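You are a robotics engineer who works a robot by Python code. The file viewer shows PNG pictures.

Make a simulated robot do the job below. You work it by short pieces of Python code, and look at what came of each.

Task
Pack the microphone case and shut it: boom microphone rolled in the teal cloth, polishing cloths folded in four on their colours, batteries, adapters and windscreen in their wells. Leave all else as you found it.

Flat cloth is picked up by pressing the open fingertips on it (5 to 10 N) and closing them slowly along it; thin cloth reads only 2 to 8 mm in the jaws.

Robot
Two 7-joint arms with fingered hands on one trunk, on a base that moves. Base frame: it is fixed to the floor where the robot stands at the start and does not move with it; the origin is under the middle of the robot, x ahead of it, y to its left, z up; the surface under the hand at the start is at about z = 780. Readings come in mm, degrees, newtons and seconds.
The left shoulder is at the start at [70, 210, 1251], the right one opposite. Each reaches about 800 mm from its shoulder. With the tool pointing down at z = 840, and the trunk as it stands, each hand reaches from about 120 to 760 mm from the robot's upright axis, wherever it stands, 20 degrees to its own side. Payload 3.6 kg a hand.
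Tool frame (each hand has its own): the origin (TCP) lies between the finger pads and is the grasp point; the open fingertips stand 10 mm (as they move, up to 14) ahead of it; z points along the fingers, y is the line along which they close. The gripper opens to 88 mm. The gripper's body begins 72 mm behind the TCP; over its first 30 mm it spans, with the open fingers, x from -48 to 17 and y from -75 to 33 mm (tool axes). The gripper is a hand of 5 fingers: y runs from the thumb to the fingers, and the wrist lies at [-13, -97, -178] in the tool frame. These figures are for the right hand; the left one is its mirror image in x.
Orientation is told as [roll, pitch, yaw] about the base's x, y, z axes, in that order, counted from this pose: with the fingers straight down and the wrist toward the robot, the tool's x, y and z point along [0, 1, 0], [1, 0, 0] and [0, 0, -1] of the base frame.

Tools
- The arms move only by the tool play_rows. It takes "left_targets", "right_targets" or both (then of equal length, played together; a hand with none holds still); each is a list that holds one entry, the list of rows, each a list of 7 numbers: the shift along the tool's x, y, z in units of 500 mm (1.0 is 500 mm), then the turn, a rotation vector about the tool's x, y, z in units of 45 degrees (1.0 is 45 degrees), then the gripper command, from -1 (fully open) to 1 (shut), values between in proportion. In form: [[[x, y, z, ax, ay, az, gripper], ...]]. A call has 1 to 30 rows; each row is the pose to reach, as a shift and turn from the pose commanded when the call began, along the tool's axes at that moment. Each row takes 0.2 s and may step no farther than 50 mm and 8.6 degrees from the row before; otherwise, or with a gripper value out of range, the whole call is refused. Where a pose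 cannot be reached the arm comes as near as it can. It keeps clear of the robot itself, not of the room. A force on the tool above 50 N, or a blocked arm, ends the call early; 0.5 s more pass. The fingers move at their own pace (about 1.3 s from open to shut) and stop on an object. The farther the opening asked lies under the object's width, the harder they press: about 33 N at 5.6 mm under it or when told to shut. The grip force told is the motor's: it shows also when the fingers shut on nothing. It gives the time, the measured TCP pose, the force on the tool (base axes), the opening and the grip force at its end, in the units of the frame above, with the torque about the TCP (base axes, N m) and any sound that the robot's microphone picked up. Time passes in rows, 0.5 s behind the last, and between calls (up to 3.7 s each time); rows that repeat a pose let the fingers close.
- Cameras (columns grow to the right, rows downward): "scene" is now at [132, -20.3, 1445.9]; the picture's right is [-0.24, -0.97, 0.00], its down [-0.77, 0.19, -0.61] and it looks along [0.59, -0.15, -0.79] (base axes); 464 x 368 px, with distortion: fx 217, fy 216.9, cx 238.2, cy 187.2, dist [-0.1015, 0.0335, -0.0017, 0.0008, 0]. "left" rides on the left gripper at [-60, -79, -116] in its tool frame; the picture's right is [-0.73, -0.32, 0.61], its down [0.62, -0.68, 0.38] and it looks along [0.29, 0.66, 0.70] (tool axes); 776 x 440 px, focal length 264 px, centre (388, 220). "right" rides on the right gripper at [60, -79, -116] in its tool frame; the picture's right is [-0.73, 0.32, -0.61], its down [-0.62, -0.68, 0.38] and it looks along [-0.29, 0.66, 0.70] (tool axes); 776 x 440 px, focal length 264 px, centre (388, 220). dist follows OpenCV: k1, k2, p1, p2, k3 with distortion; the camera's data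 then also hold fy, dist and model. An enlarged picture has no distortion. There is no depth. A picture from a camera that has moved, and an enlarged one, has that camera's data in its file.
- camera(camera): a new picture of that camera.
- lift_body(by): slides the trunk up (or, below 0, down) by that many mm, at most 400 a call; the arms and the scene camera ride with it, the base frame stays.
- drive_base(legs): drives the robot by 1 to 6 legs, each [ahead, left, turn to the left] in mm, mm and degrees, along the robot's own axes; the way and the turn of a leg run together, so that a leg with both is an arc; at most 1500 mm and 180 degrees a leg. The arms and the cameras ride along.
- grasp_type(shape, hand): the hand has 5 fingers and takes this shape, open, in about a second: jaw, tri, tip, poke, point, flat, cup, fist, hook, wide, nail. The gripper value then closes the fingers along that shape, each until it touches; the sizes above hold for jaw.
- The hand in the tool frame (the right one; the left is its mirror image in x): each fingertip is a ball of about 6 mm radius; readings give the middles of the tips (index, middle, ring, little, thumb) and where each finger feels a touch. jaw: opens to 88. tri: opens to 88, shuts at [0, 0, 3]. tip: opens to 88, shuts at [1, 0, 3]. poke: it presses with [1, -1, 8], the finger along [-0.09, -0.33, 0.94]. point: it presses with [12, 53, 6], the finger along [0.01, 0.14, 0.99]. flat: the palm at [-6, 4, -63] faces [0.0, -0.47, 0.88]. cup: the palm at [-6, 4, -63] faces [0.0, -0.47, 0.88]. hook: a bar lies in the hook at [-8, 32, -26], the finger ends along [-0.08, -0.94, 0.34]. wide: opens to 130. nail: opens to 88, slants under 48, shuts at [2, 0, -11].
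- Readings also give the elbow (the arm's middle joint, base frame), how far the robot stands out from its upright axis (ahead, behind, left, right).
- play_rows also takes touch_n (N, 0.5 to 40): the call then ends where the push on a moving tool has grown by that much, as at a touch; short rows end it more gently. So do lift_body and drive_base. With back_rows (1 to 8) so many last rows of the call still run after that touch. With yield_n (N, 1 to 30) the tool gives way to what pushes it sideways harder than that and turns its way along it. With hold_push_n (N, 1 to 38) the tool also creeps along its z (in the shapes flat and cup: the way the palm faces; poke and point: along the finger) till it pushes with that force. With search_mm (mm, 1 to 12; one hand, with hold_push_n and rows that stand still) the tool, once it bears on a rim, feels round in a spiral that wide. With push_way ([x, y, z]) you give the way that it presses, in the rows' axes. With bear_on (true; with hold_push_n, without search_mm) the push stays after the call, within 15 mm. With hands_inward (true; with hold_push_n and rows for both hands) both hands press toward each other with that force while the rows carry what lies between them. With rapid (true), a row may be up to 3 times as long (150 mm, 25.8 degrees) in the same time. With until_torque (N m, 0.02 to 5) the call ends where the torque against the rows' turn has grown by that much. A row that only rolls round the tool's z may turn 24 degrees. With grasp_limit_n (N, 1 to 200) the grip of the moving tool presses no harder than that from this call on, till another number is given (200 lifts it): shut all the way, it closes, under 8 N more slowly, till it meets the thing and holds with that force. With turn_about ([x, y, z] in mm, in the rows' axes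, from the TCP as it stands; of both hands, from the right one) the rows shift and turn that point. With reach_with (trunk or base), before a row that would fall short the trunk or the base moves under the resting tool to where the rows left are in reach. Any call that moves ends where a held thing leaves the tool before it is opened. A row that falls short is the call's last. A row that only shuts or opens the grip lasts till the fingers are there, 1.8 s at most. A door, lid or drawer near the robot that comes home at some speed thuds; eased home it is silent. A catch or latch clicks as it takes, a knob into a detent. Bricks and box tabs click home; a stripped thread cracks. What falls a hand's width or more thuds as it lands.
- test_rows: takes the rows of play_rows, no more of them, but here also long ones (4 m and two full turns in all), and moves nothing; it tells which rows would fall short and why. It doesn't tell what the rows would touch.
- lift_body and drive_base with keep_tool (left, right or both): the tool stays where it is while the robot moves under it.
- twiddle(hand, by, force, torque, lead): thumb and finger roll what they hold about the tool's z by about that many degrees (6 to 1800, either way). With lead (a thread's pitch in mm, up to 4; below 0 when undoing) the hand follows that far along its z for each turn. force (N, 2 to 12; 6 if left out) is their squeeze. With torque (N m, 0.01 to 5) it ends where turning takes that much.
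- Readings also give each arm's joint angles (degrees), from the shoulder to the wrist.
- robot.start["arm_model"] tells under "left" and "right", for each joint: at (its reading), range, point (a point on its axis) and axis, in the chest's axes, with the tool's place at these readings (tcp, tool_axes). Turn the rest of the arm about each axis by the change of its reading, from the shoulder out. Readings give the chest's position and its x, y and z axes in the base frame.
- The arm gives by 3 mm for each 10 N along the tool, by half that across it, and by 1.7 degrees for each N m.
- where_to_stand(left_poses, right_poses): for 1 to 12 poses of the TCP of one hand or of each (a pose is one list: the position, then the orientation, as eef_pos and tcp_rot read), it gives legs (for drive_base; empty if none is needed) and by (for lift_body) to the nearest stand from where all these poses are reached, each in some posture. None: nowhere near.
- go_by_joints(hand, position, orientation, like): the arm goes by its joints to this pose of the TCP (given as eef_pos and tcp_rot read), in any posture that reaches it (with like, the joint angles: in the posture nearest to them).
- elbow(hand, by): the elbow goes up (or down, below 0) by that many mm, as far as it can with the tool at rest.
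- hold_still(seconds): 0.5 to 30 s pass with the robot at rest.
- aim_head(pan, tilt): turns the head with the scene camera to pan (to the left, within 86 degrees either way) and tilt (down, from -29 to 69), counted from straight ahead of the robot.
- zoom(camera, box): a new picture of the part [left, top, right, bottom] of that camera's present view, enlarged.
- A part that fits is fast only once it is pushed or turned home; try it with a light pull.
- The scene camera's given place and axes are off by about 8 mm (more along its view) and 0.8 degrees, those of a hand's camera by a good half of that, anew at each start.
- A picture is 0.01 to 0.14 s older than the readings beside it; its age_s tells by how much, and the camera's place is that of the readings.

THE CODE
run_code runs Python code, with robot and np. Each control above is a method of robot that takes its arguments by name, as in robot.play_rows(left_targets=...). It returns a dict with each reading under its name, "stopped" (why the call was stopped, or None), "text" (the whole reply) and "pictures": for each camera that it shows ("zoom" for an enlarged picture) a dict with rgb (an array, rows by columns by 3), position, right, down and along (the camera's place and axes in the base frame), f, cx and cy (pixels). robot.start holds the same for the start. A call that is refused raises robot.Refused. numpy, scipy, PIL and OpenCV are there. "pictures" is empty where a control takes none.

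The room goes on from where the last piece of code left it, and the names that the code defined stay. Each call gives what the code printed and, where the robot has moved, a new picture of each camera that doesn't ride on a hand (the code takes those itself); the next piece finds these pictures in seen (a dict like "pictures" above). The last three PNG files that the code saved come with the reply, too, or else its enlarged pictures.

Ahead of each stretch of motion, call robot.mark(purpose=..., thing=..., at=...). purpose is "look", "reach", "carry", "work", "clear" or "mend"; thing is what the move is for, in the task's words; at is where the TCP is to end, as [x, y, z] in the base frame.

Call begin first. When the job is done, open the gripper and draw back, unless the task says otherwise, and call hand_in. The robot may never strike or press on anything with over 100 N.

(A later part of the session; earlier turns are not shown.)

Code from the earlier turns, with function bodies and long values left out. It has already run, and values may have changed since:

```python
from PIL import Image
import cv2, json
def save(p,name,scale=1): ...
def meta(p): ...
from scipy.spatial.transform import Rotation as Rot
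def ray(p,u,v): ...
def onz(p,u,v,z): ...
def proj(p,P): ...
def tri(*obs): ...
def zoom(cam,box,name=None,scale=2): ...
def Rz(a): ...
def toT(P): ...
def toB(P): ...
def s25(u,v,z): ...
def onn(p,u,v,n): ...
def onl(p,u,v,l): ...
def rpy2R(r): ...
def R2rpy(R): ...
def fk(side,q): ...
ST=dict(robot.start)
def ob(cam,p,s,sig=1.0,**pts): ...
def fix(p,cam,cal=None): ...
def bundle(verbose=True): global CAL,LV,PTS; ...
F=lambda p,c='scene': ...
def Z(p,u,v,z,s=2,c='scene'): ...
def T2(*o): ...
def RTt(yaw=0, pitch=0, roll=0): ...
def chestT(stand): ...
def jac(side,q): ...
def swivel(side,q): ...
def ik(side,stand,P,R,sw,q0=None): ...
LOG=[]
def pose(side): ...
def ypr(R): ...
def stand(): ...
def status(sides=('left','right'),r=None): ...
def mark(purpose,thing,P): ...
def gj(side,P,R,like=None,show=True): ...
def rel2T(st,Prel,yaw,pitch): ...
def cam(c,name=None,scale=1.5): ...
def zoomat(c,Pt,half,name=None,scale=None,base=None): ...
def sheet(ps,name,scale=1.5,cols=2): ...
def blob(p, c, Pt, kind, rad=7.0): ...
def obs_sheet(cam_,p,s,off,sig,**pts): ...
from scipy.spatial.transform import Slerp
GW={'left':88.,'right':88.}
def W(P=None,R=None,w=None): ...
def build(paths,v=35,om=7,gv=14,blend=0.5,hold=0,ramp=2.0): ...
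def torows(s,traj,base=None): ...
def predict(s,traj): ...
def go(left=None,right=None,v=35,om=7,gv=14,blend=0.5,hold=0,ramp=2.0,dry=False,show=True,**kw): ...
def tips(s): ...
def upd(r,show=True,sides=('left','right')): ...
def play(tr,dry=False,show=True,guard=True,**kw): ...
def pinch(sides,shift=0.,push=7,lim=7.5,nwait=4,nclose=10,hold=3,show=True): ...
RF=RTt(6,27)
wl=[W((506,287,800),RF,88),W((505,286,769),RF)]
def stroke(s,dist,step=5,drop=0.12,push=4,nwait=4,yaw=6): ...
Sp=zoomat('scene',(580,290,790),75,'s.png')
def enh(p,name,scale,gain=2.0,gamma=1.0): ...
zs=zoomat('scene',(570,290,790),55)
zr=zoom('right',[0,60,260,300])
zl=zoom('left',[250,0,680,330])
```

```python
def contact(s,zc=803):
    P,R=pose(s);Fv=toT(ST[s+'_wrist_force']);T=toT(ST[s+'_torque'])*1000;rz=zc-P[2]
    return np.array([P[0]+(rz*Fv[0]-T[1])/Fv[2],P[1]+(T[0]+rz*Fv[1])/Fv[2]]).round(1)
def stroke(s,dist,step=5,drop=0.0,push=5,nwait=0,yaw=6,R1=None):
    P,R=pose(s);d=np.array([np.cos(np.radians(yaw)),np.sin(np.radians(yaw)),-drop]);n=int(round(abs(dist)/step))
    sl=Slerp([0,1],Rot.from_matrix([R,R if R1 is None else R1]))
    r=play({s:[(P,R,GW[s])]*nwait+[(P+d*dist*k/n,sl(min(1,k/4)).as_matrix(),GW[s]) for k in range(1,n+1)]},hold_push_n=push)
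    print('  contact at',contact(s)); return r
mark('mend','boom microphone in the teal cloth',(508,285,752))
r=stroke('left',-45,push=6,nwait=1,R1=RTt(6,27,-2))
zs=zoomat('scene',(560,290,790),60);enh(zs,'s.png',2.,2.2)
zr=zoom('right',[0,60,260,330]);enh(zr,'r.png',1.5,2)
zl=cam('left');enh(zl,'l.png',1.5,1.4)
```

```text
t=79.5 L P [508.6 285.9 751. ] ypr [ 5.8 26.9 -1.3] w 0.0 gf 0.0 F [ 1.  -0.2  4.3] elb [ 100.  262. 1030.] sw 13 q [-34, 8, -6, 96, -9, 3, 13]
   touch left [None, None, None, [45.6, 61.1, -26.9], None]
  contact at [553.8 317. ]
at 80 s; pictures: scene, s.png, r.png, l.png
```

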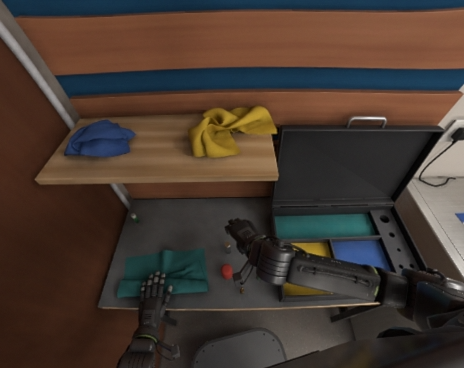

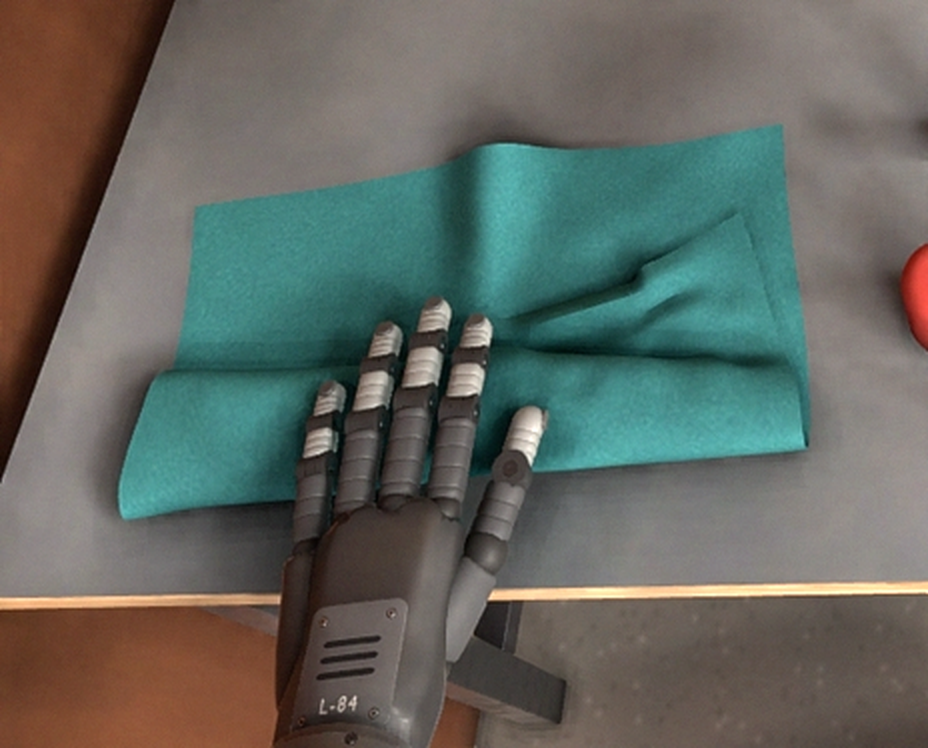

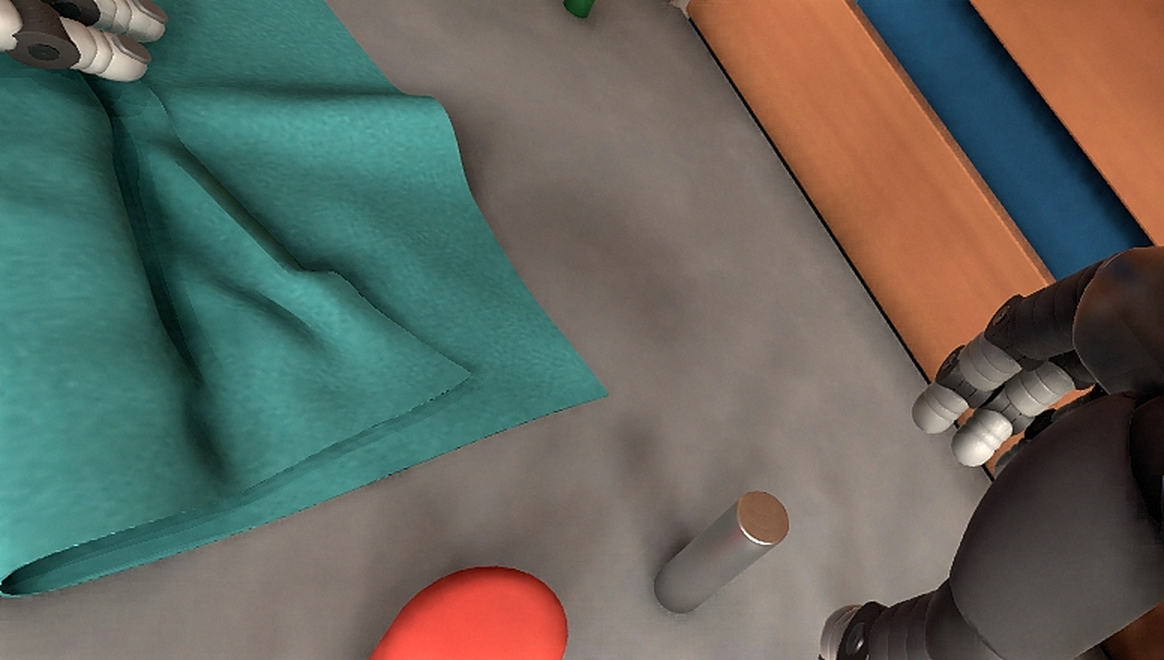

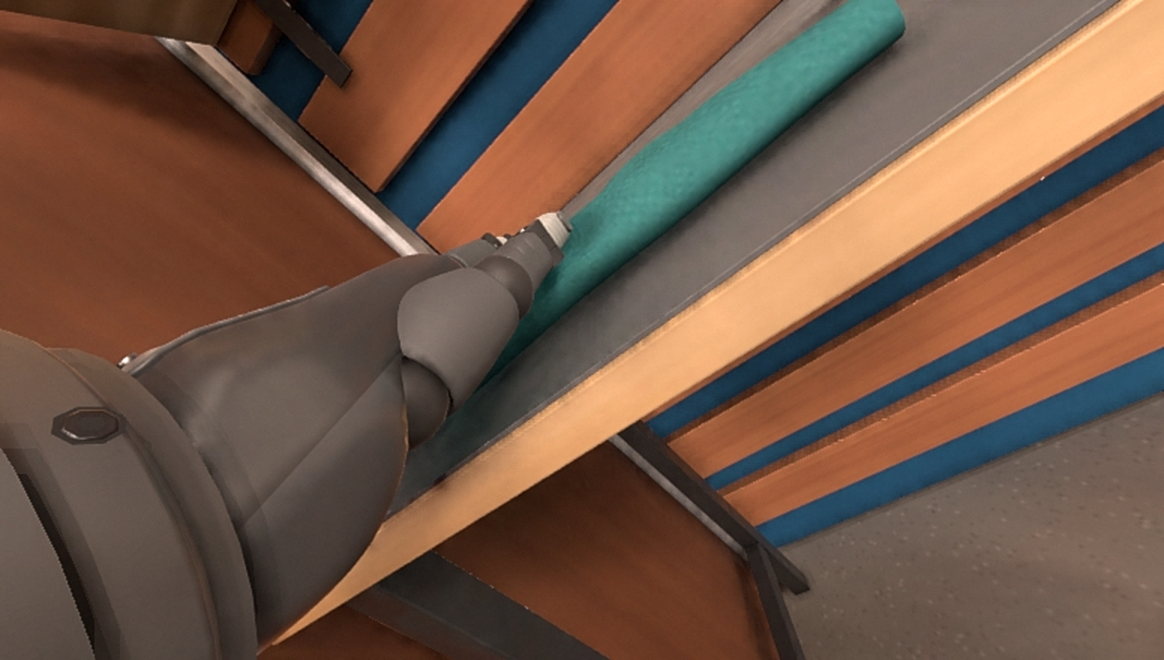

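```python
def mask(p,col):
    hsv=cv2.cvtColor(p['rgb'],cv2.COLOR_RGB2HSV).astype(int);h,s,v=hsv[...,0],hsv[...,1],hsv[...,2]
    if col=='teal': return (h>70)&(h<97)&(s>70)&(v>12)
    if col=='yellow': return (h>19)&(h<34)&(s>150)&(v>25)
    if col=='blue': return (h>105)&(h<122)&(s>80)&(v>22)
m=mask(zl,'teal');q=fix(zl,'left')
for l in range(150,290,10):
    out=[]
    for n in(535,548,560):
        zs_=np.arange(780,815,.5);uv=proj(q,[toB((n,l,z)) for z in zs_]).round().astype(int)
        ok=[(0<=u<776 and 0<=v<440 and m[v,u]) for u,v in uv]; out.append(zs_[np.where(ok)[0].max()] if any(ok) else None)
    print(l,out)
print('back',[Z(zs,u,v,787).round() for u,v in[(123,518),(290,500),(540,468),(680,458),(807,447)]])
print('front',[Z(zs,u,v,795).round() for u,v in[(160,372),(320,368),(500,348),(600,355),(790,365)]])
for e in LOG:
    if e.get('left_finger_force',0)>14 and e['left_gripper_width']>8: print(e['time_s'],toT(e['left_eef_pos']).round(),toT(e['left_wrist_force']).round(1),(toT(e['left_torque'])*1000).round())
```

```text
150 [np.float64(791.5), np.float64(792.5), np.float64(791.5)]
160 [np.float64(795.5), np.float64(794.0), np.float64(792.5)]
170 [np.float64(797.0), np.float64(795.0), np.float64(794.0)]
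180 [np.float64(798.0), np.float64(797.0), np.float64(795.5)]
190 [np.float64(799.5), np.float64(798.0), np.float64(797.0)]
200 [np.float64(800.5), np.float64(799.0), np.float64(797.5)]
210 [np.float64(801.5), np.float64(800.5), np.float64(799.0)]
220 [np.float64(803.0), np.float64(801.0), np.float64(799.5)]
230 [np.float64(802.5), np.float64(801.0), np.float64(800.0)]
240 [np.float64(801.5), np.float64(800.0), np.float64(798.5)]
250 [np.float64(802.0), np.float64(800.5), np.float64(798.5)]
260 [np.float64(797.0), np.float64(795.0), np.float64(795.5)]
270 [np.float64(793.0), np.float64(790.5), np.float64(789.0)]
280 [np.float64(791.0), np.float64(789.5), np.float64(788.5)]
back [array([501., 424., 787.]), array([507., 358., 787.]), array([518., 258., 787.]), array([521., 201., 787.]), array([524., 149., 787.])]
front [array([555., 423., 795.]), array([556., 356., 795.]), array([563., 281., 795.]), array([559., 238., 795.]), array([554., 157., 795.])]
15.5 [797. 245. 793.] [1.6 0.  0.7] [-22.   3. -60.]
18.2 [583. 298. 816.] [-0.8  0.6 -2.1] [ 32. -31.   0.]
19.6 [583. 298. 816.] [-0.8 -0.3 -1.6] [13. -6.  0.]
21.7 [596. 297. 792.] [0.1 0.3 0.2] [-16.  47. -20.]
29.9 [525. 370. 788.] [0.7 0.  0. ] [-38.  19.   0.]
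59.8 [613. 296. 795.] [2.1 1.6 4.1] [ 19.   6. -20.]
62.9 [529. 297. 817.] [-1.  -0.2 -1.5] [ 25. -13.  40.]
65.1 [566. 297. 814.] [-0.3  0.1 -1.3] [-25.  13. -10.]
67.1 [564. 295. 798.] [ 0.4 -0.4  1.1] [-28. -10. -40.]
at 80 s; pictures: none, as the robot has not moved
```

```python
P,R=pose('left')
mark('mend','boom microphone in the teal cloth',(546,303,825))
go(left=[W(P+[0,0,15]),W((535,298,835),RTt(2,12))],v=[8,22],show=False)
upd(robot.grasp_type(shape='jaw',hand='left'),False);GW['left']=88
r=go(left=[W((546,303,825),RTt(0,2),30)],v=12,gv=16,hold=1)
Lp=cam('left');enh(Lp,'l.png',1.5,1.5)
zs=zoomat('scene',(570,290,790),60);enh(zs,'s.png',2.,2.2)
zr=zoom('right',[0,0,260,330]);enh(zr,'r.png',1.5,2)
print(tips('left').round(1))
```

```text
t=84.8 L P [545.5 303.1 823.9] ypr [-0.1  2.  -0.1] w 25.5 gf 0.1 F [ 0.7 -0.1  0.4] elb [ 154.  360. 1025.] sw 31 q [-20, 24, -15, 117, 9, -52, 13]
[[563.2 298.1 822.1]
 [565.6 311.7 821.1]
 [566.2 326.1 824.4]
 [569.  338.5 834.7]
 [528.  302.9 821.8]]
at 85 s; pictures: scene, l.png, s.png, r.png
```

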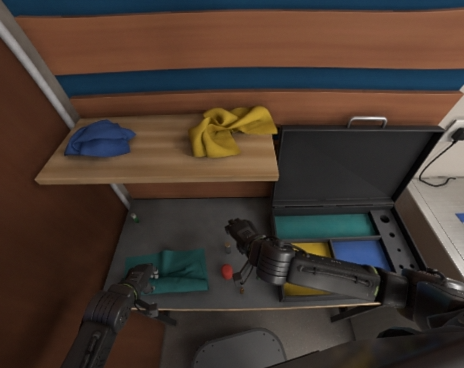

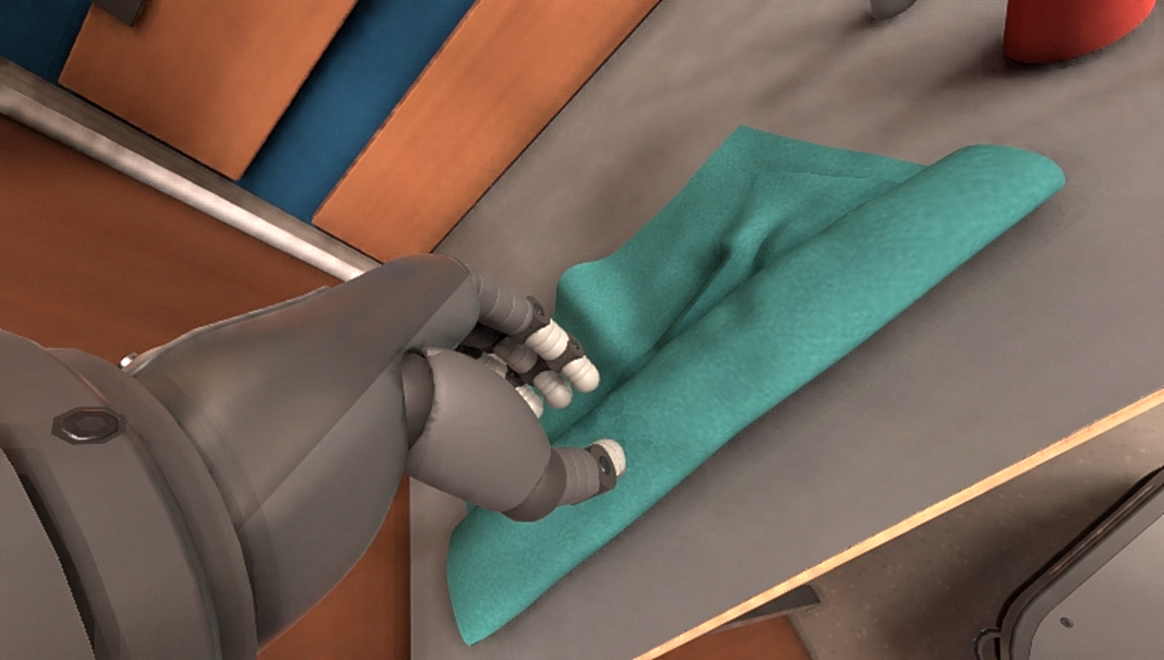

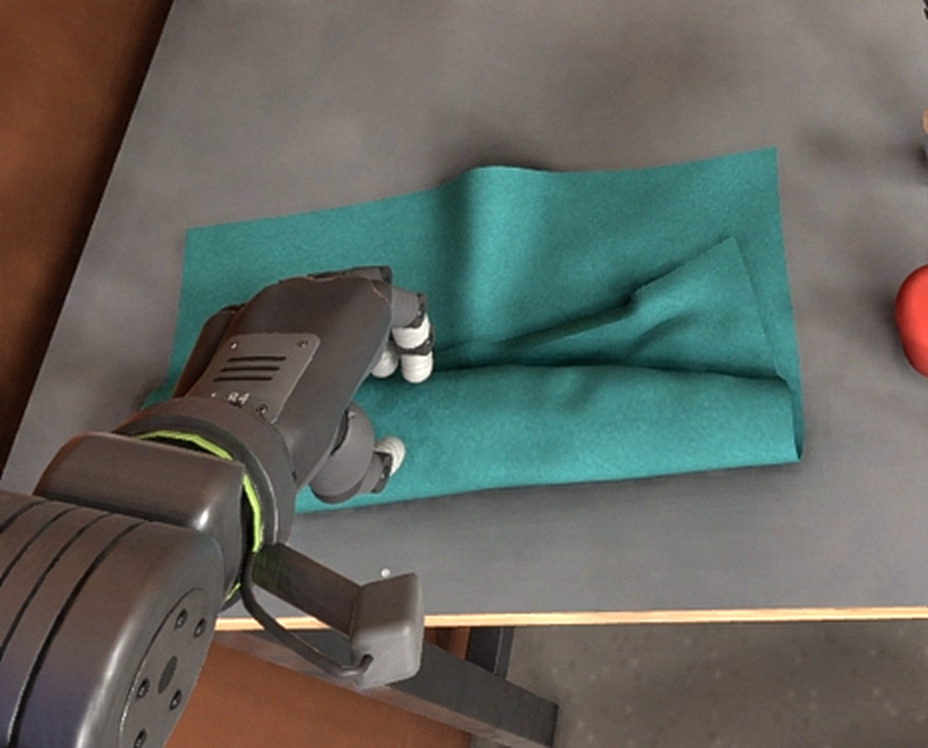

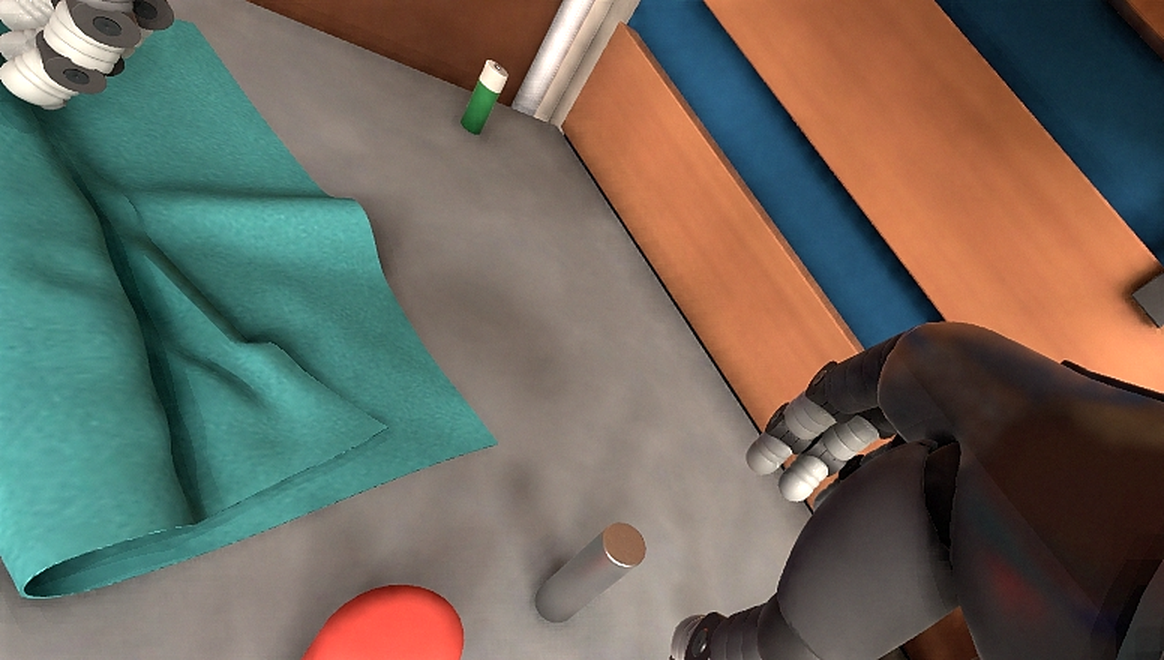

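```python
def tangent(p,c,u,v,s,zc=792,r=12.,side=1):
    o,d=ray(fix(p,c),u/s,v/s);o=toT(o);d=toT(d);e=np.array([d[0],d[2]]);k=np.linalg.norm(e);e=e/k
    nrm=np.array([-e[1],e[0]])   # forward/up normal
    n0=o[0]+(-side*r-(zc-o[2])*nrm[1])/nrm[0]
    t=(np.array([n0,zc])-o[[0,2]])@e/k
    return round(n0,1),round(o[1]+t*d[1])
print('L front',[tangent(Lp,'left',u,v,1.5) for u,v in[(555,440),(640,372),(680,335),(720,298),(800,243),(920,168)]])
print('S front',[tangent(zs,'scene',u,v,2) for u,v in[(400,376),(450,368),(540,365),(600,364),(700,374)]])
print('R front',[tangent(zr,'right',u,v,1.5) for u,v in[(45,125),(85,195),(110,250),(150,370),(180,490)]])
print('S back',[tangent(zs,'scene',u,v,2,788,7,-1) for u,v in[(300,513),(400,500),(500,487),(650,475),(790,462)]])
```

```text
L front [(np.float64(550.5), 341), (np.float64(551.6), 288), (np.float64(554.1), 265), (np.float64(556.4), 243), (np.float64(553.7), 209), (np.float64(547.8), 167)]
S front [(np.float64(549.8), 320), (np.float64(552.7), 300), (np.float64(553.4), 261), (np.float64(553.4), 236), (np.float64(548.8), 193)]
R front [(np.float64(552.9), 320), (np.float64(555.0), 287), (np.float64(555.2), 262), (np.float64(552.5), 212), (np.float64(548.1), 168)]
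S back [(np.float64(518.0), 352), (np.float64(522.3), 312), (np.float64(526.6), 272), (np.float64(530.3), 211), (np.float64(534.4), 154)]
at 85 s; pictures: none, as the robot has not moved
```

```python
mark('mend','boom microphone in the teal cloth',(551,302,795))
r=go(left=[W((551.5,302,811),RTt(1,1),30),W((551.5,302,795),None,30)],v=[8,5],touch_n=6)
print(tips('left').round(1))
Lp=cam('left');enh(Lp,'l.png',1.5,1.5)
```

```text
t=86.8 L P [552.6 300.2 794.6] ypr [ 0.9  0.9 -0.1] w 28.8 gf 0.0 F [ 0.  -0.1  0. ] elb [ 164.  348. 1018.] sw 29 q [-18, 22, -16, 111, 7, -49, 13]
[[574.3 295.7 791.9]
 [574.  309.  790.7]
 [572.9 323.5 794.7]
 [575.7 336.  804.9]
 [530.2 299.6 791.4]]
at 87 s; pictures: scene, l.png
```

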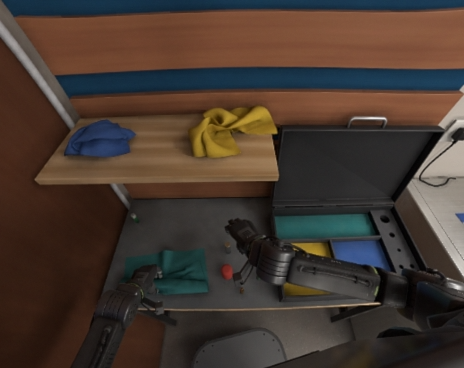

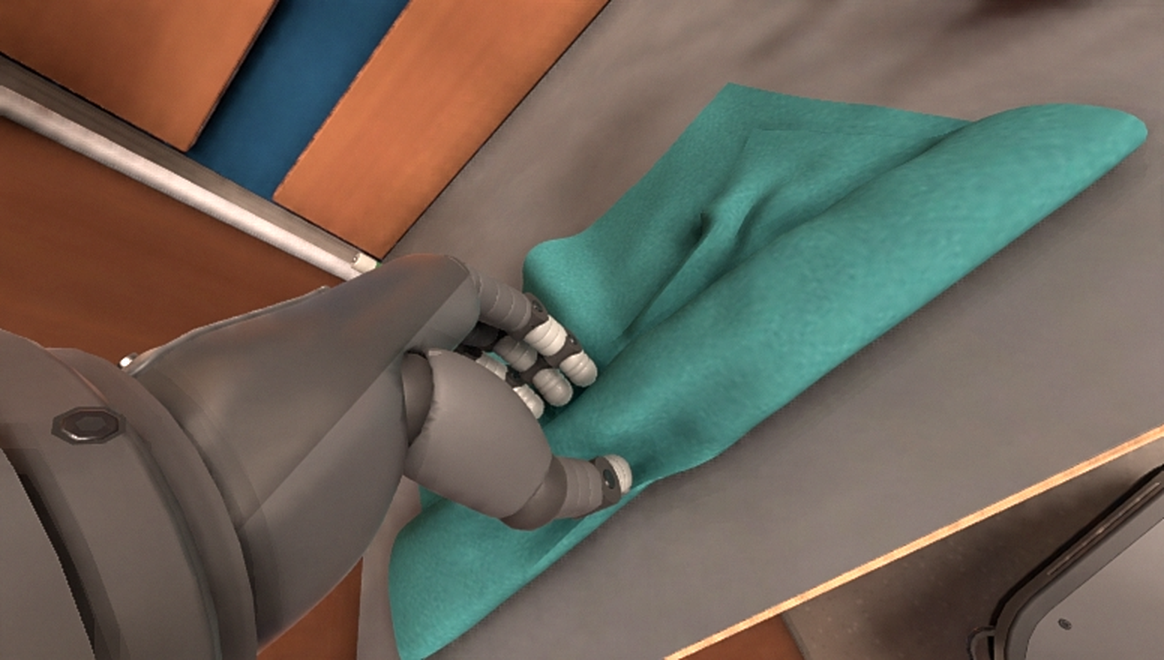

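```python
r=go(left=[W(None,None,0)],gv=15,hold=2,grasp_limit_n=22)
print(ST['left_fingertips'])
if ST['left_gripper_width']>8:
    mark('mend','boom microphone in the teal cloth',(556,300,860))
    r=go(left=[W((553,300,812)),W((556,300,860),RTt(0,3))],v=[7,14])
    print(ST['left_fingertips'],toT(ST['left_torque'])*1000)
Lp=cam('left');enh(Lp,'l.png',1.5,1.5)
zs=zoomat('scene',(570,290,820),70);enh(zs,'s.png',2.,2.2)
zr=cam('right');enh(zr,'r.png',1.5,2)
```

```text
extra {'left_mean force': [-0.11, 0.06, 1.56], 'right_mean force': [-0.13, 0.15, 0.14]}
 t=88.7 L P [553.8 301.3 795.9] ypr [ 0.8  1.  -0. ] w 17.3 gf 22.3 F [0.8 0.6 2. ] elb [ 165.  348. 1019.] sw 29 q [-18, 22, -16, 111, 7, -49, 13]
   touch left [[-6.1, 13.4, 3.8], [8.6, 11.4, 2.4], None, None, [-1.0, -9.3, 2.9]]
[[-5.1, 17.5, 4.9], [8.2, 14.6, 3.2], [22.6, 14.8, -0.3], [36.7, 10.9, -10.1], [-2.8, -14.8, 2.4]]
 t=91.2 L P [553.8 300.4 860.4] ypr [0.5 2.8 0. ] w 3.7 gf 21.6 F [0.3 0.1 0.2] elb [ 160.  363. 1024.] sw 29 q [-19, 24, -14, 123, 9, -58, 14]
[[-9.6, 8.0, 3.5], [9.1, 6.3, 2.2], [23.4, 7.4, -1.0], [35.5, 6.0, -9.9], [-2.1, 3.1, -2.0]] [ -6.3 -12.7  20. ]
at 92 s; pictures: scene, l.png, s.png, r.png
```

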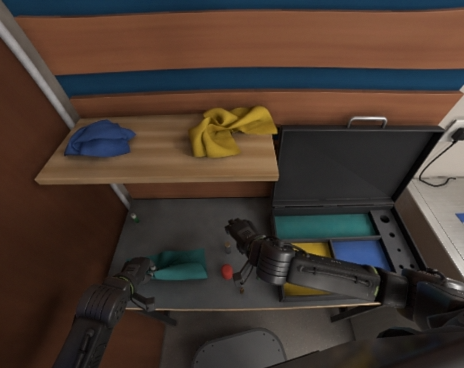

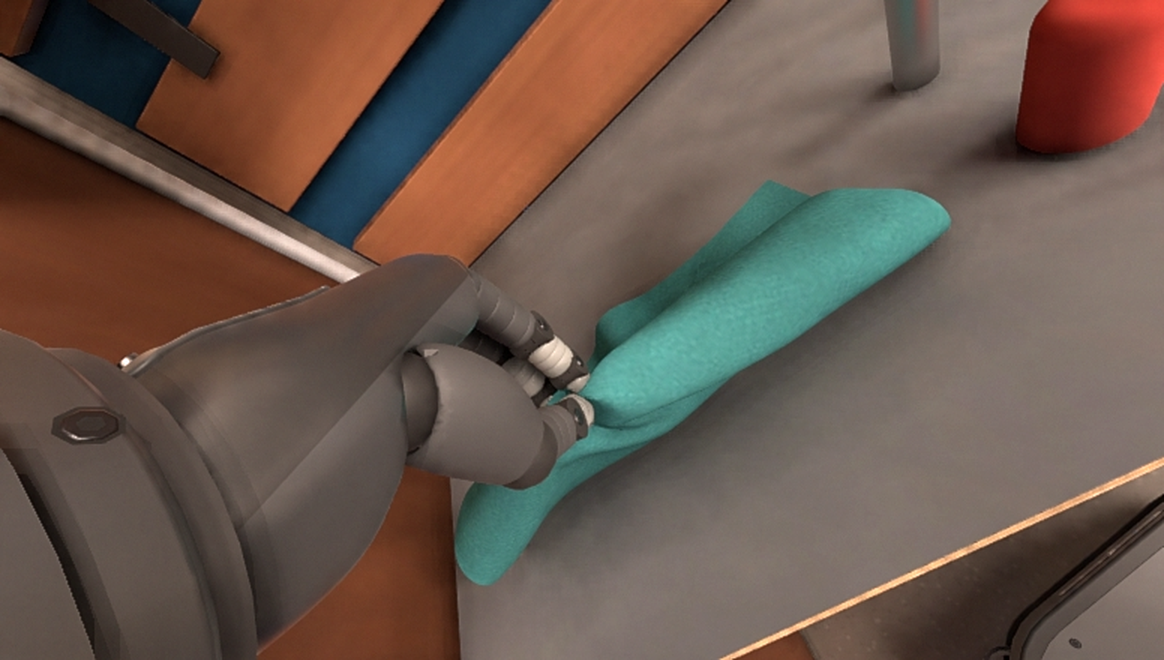

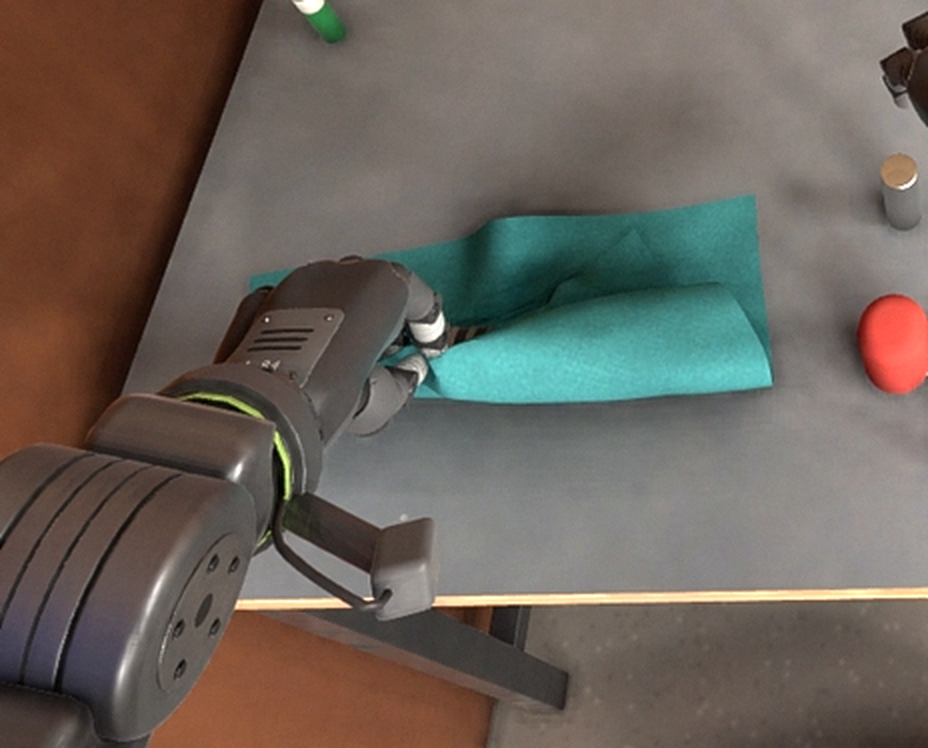

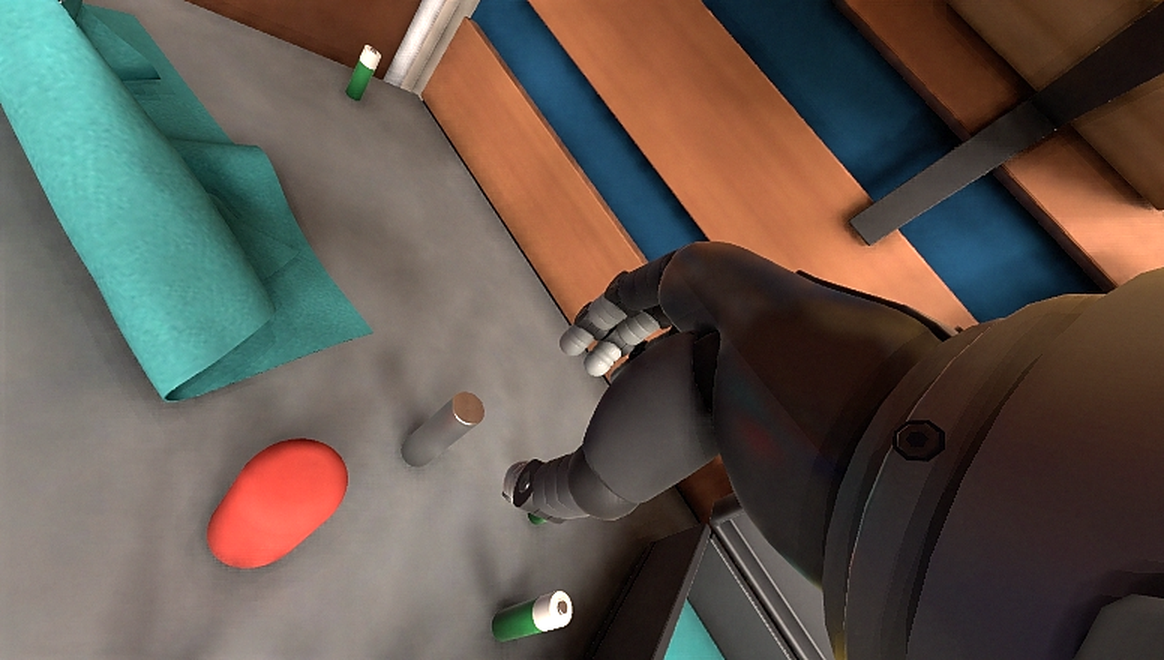

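```python
z6=zoomat('scene',(585,280,800),36);enh(z6,'a.png',2.,2.6)
print(Z(zs,470,327,799),Z(zs,470,340,801))
print('far',[Z(zs,u,v,781).round() for u,v in[(250,277),(420,247),(600,213),(755,196)]])
print('back',[Z(zs,u,v,786).round() for u,v in[(420,398),(520,402),(650,395),(772,386)]])
print('flap corner',Z(zs,636,230,783))
zr=zoom('right',[0,0,200,115]);enh(zr,'r.png',1.5,2.3)
```

```text
[590.8 307.  799. ] [583.8 304.9 801. ]
far [array([624., 437., 781.]), array([639., 350., 781.]), array([656., 256., 781.]), array([665., 172., 781.])]
back [array([561., 329., 786.]), array([558., 279., 786.]), array([560., 215., 786.]), array([564., 154., 786.])]
flap corner [645.8 234.5 783. ]
at 92 s; pictures: a.png, r.png
```

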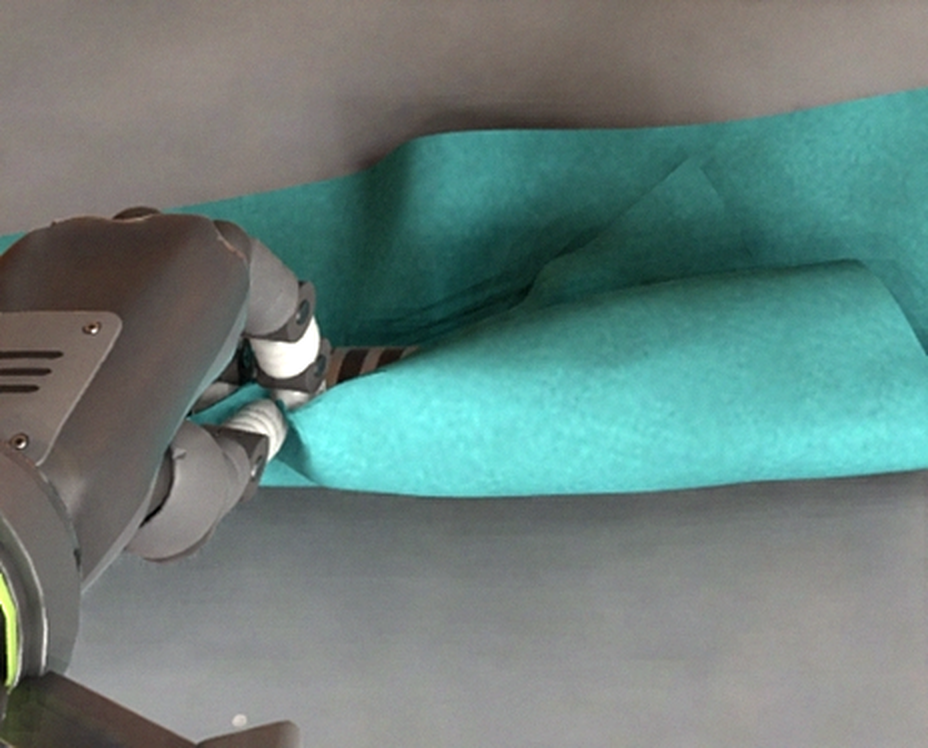

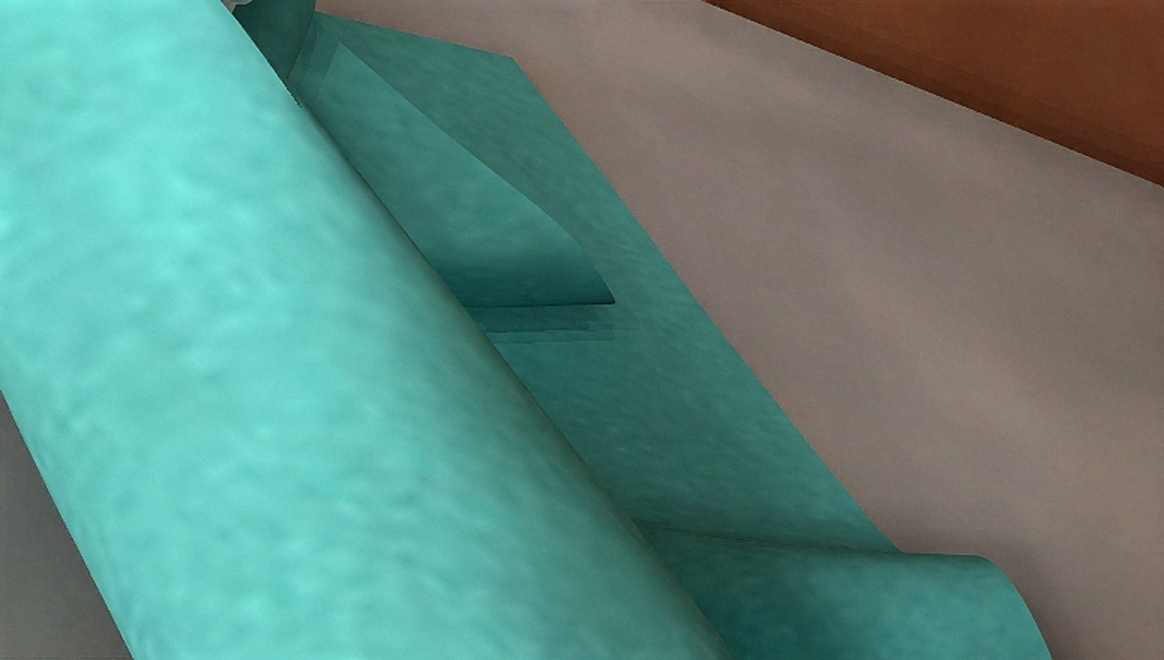

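```python
mark('mend','teal cloth',(488,300,812))
r=go(left=[W((525,300,850)),W((500,300,830)),W((488,300,812),RTt(0,3))],v=12)
Lp=cam('left');enh(Lp,'l.png',1.5,1.5)
zs=zoomat('scene',(570,290,800),70);enh(zs,'s.png',2.,2.2)
zr=cam('right');enh(zr,'r.png',1.5,2)
```

```text
t=94.9 L P [489.9 300.9 811.7] ypr [-0.   2.9 -0.2] w 1.6 gf 22.5 F [ 0.7 -0.3 -1. ] elb [ 101.  356. 1050.] sw 36 q [-32, 26, -12, 121, 5, -44, 14]
at 95 s; pictures: scene, l.png, s.png, r.png
```

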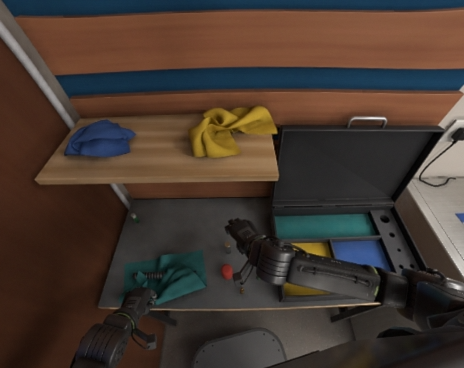

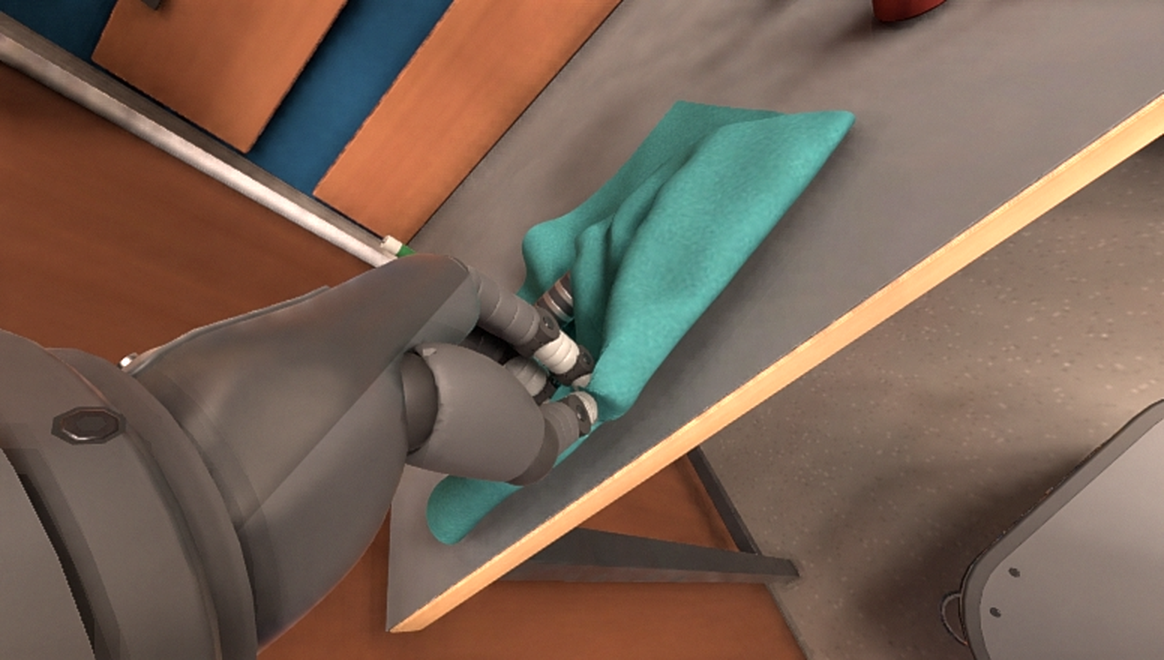

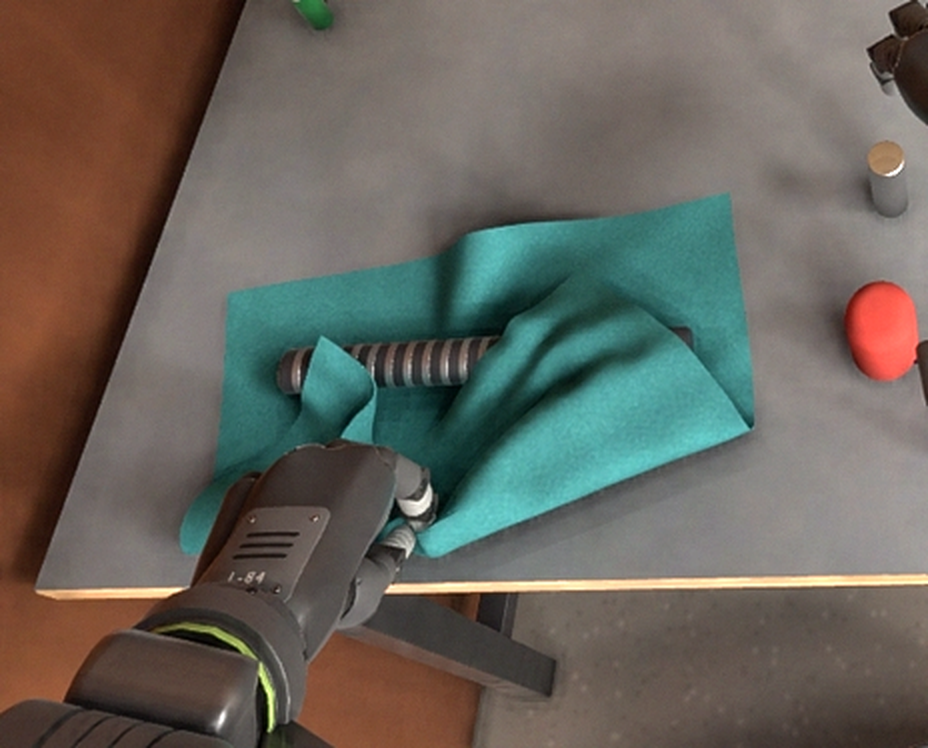

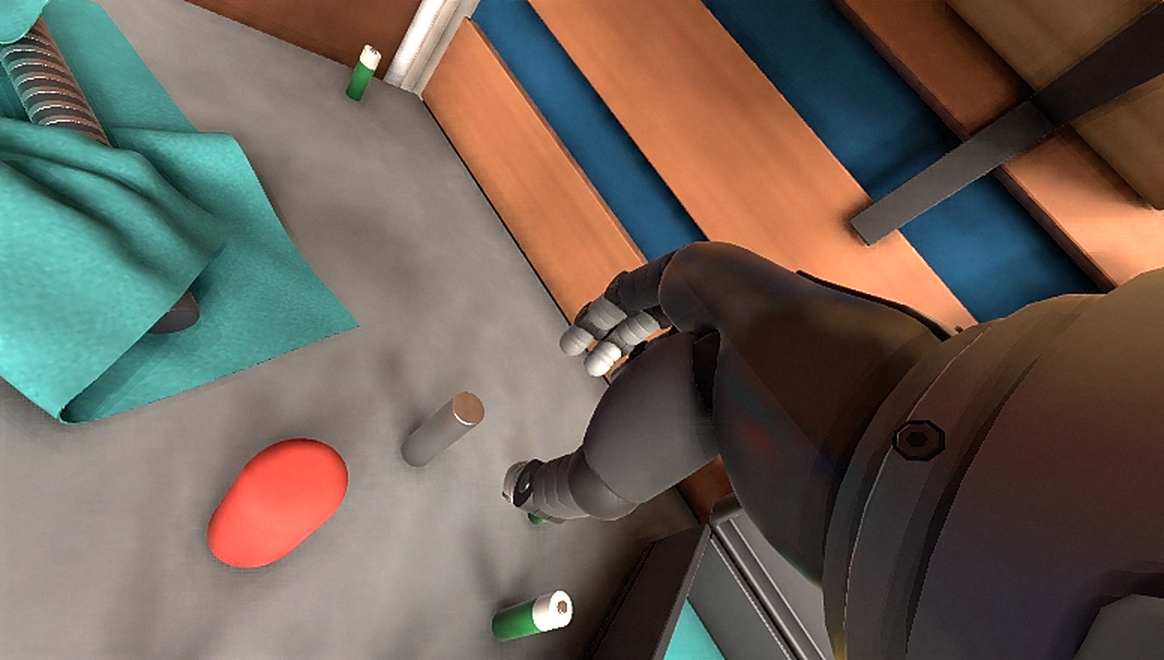

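```python
a_,b_=Z(zs,281,372,791.5),Z(zs,690,343,791.5);print(a_,b_,Z(zs,470,360,791.5),T2((zs,'scene',2,690,343),(zr,'right',1.5,178,315)))
mid=Z(zs,440,363,791.5);print(mid)
mark('mend','boom microphone',(mid[0]-3,312,792))
wl=[W((494,301,802),None,20),W((500,303,806),None,40),W((530,308,835),RTt(3,3),44),W((mid[0]-3,312,822),RTt(5,3),42)]
r=go(left=wl,v=[8,8,20,20],gv=12)
Lp=cam('left');enh(Lp,'l.png',1.5,1.5)
zs=zoomat('scene',(570,290,800),70);enh(zs,'s.png',2.,2.2)
```

```text
[566.2 391.8 791.5] [577.2 189.5 791.5] [570.6 298.7 791.5] (array([576.6, 188.4, 797.1]), [1.0, 1.0])
[569.3 313.4 791.5]
 t=97.4 L P [565.2 310.1 822.6] ypr [ 4.7  3.2 -0.1] w 41.4 gf 0.1 F [-0.2 -0.1  0.5] elb [ 167.  343. 1017.] sw 26 q [-18, 20, -14, 115, 5, -52, 15]
at 97 s; pictures: scene, l.png, s.png
```

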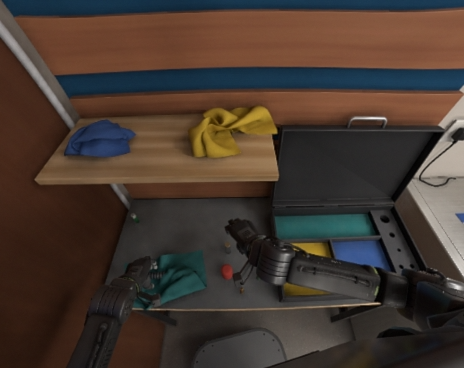

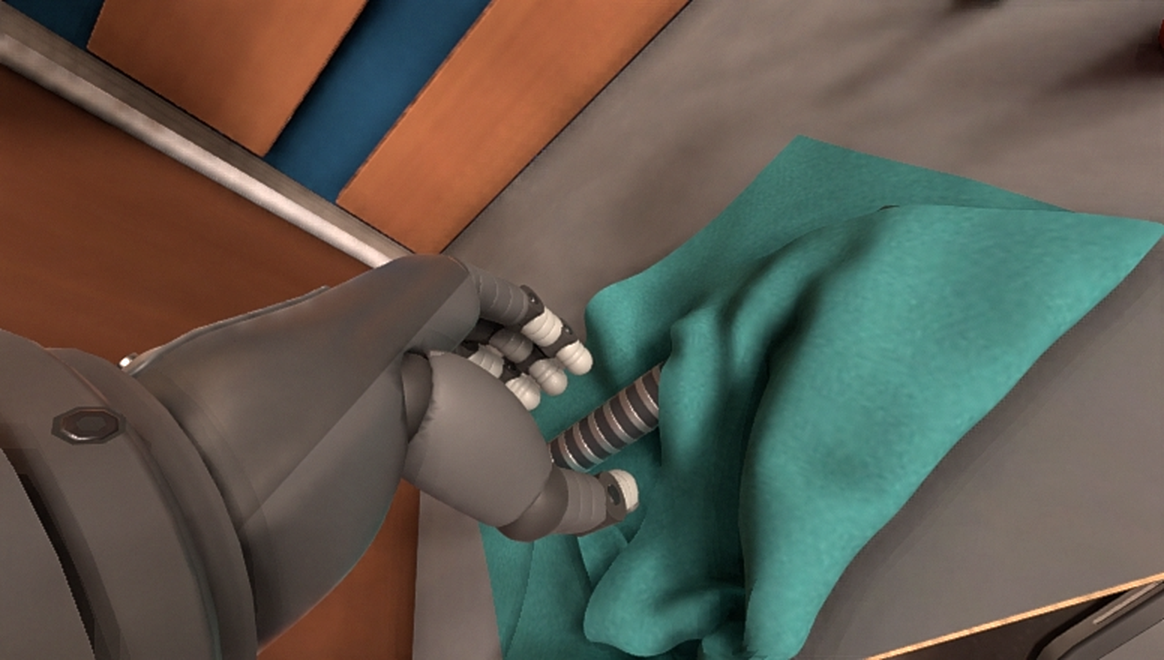

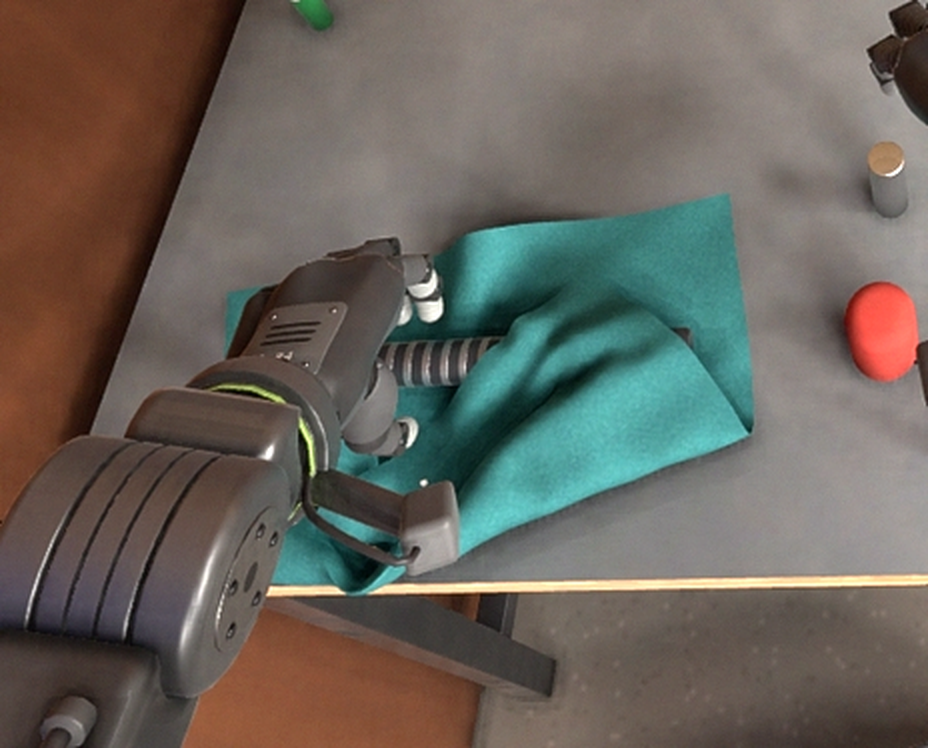

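```python
go(left=[W((567.5,307,792.3),RTt(3,2),38)],v=8,show=False)
r=go(left=[W(None,None,0)],gv=16,hold=2,grasp_limit_n=15)
print(ST['left_fingertips'])
if ST['left_gripper_width']>15:
    mark('mend','boom microphone',(795,270,793))
    r=go(left=[W((574,307,803)),W((620,304,818)),W((690,295,825))],v=[6,14,20])
    print(toT(ST['left_torque'])*1000)
Lp=cam('left');enh(Lp,'l.png',1.5,1.5)
zs=zoomat('scene',(620,290,800),80);enh(zs,'s.png',2.,2.2)
```

```text
extra {'left_mean force': [-0.07, -0.18, 0.53], 'right_mean force': [0.03, -0.01, 0.02]}
 t=101.0 L P [567.3 308.6 792.4] ypr [3.1 2.  0. ] w 19.3 gf 14.6 F [0.4 0.  1.8] elb [ 175.  342. 1014.] sw 27 q [-16, 20, -15, 108, 6, -48, 14]
   touch left [[-4.8, 13.3, 3.1], [8.9, 11.1, 2.8], [22.3, 10.8, -0.4], None, [-0.7, -7.5, 1.1]]
[[-5.3, 15.7, 4.1], [10.4, 15.8, 2.4], [24.7, 15.0, -0.1], [35.7, 12.5, -10.1], [-1.3, -11.2, 1.2]]
 t=104.0 L P [690.8 295.  823.6] ypr [3.1 1.9 0.2] w 18.4 gf 15.4 F [ 0.2  0.1 -2. ] elb [ 295.  330. 1003.] sw 19 q [6, 13, -19, 94, 6, -56, 12]
   touch left [[-4.8, 13.1, 2.8], [8.6, 12.2, 2.4], [23.1, 11.0, 0.1], None, [-1.0, -8.8, 1.5]]
[ -6.3 -12.7 -30. ]
at 104 s; pictures: scene, l.png, s.png
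```

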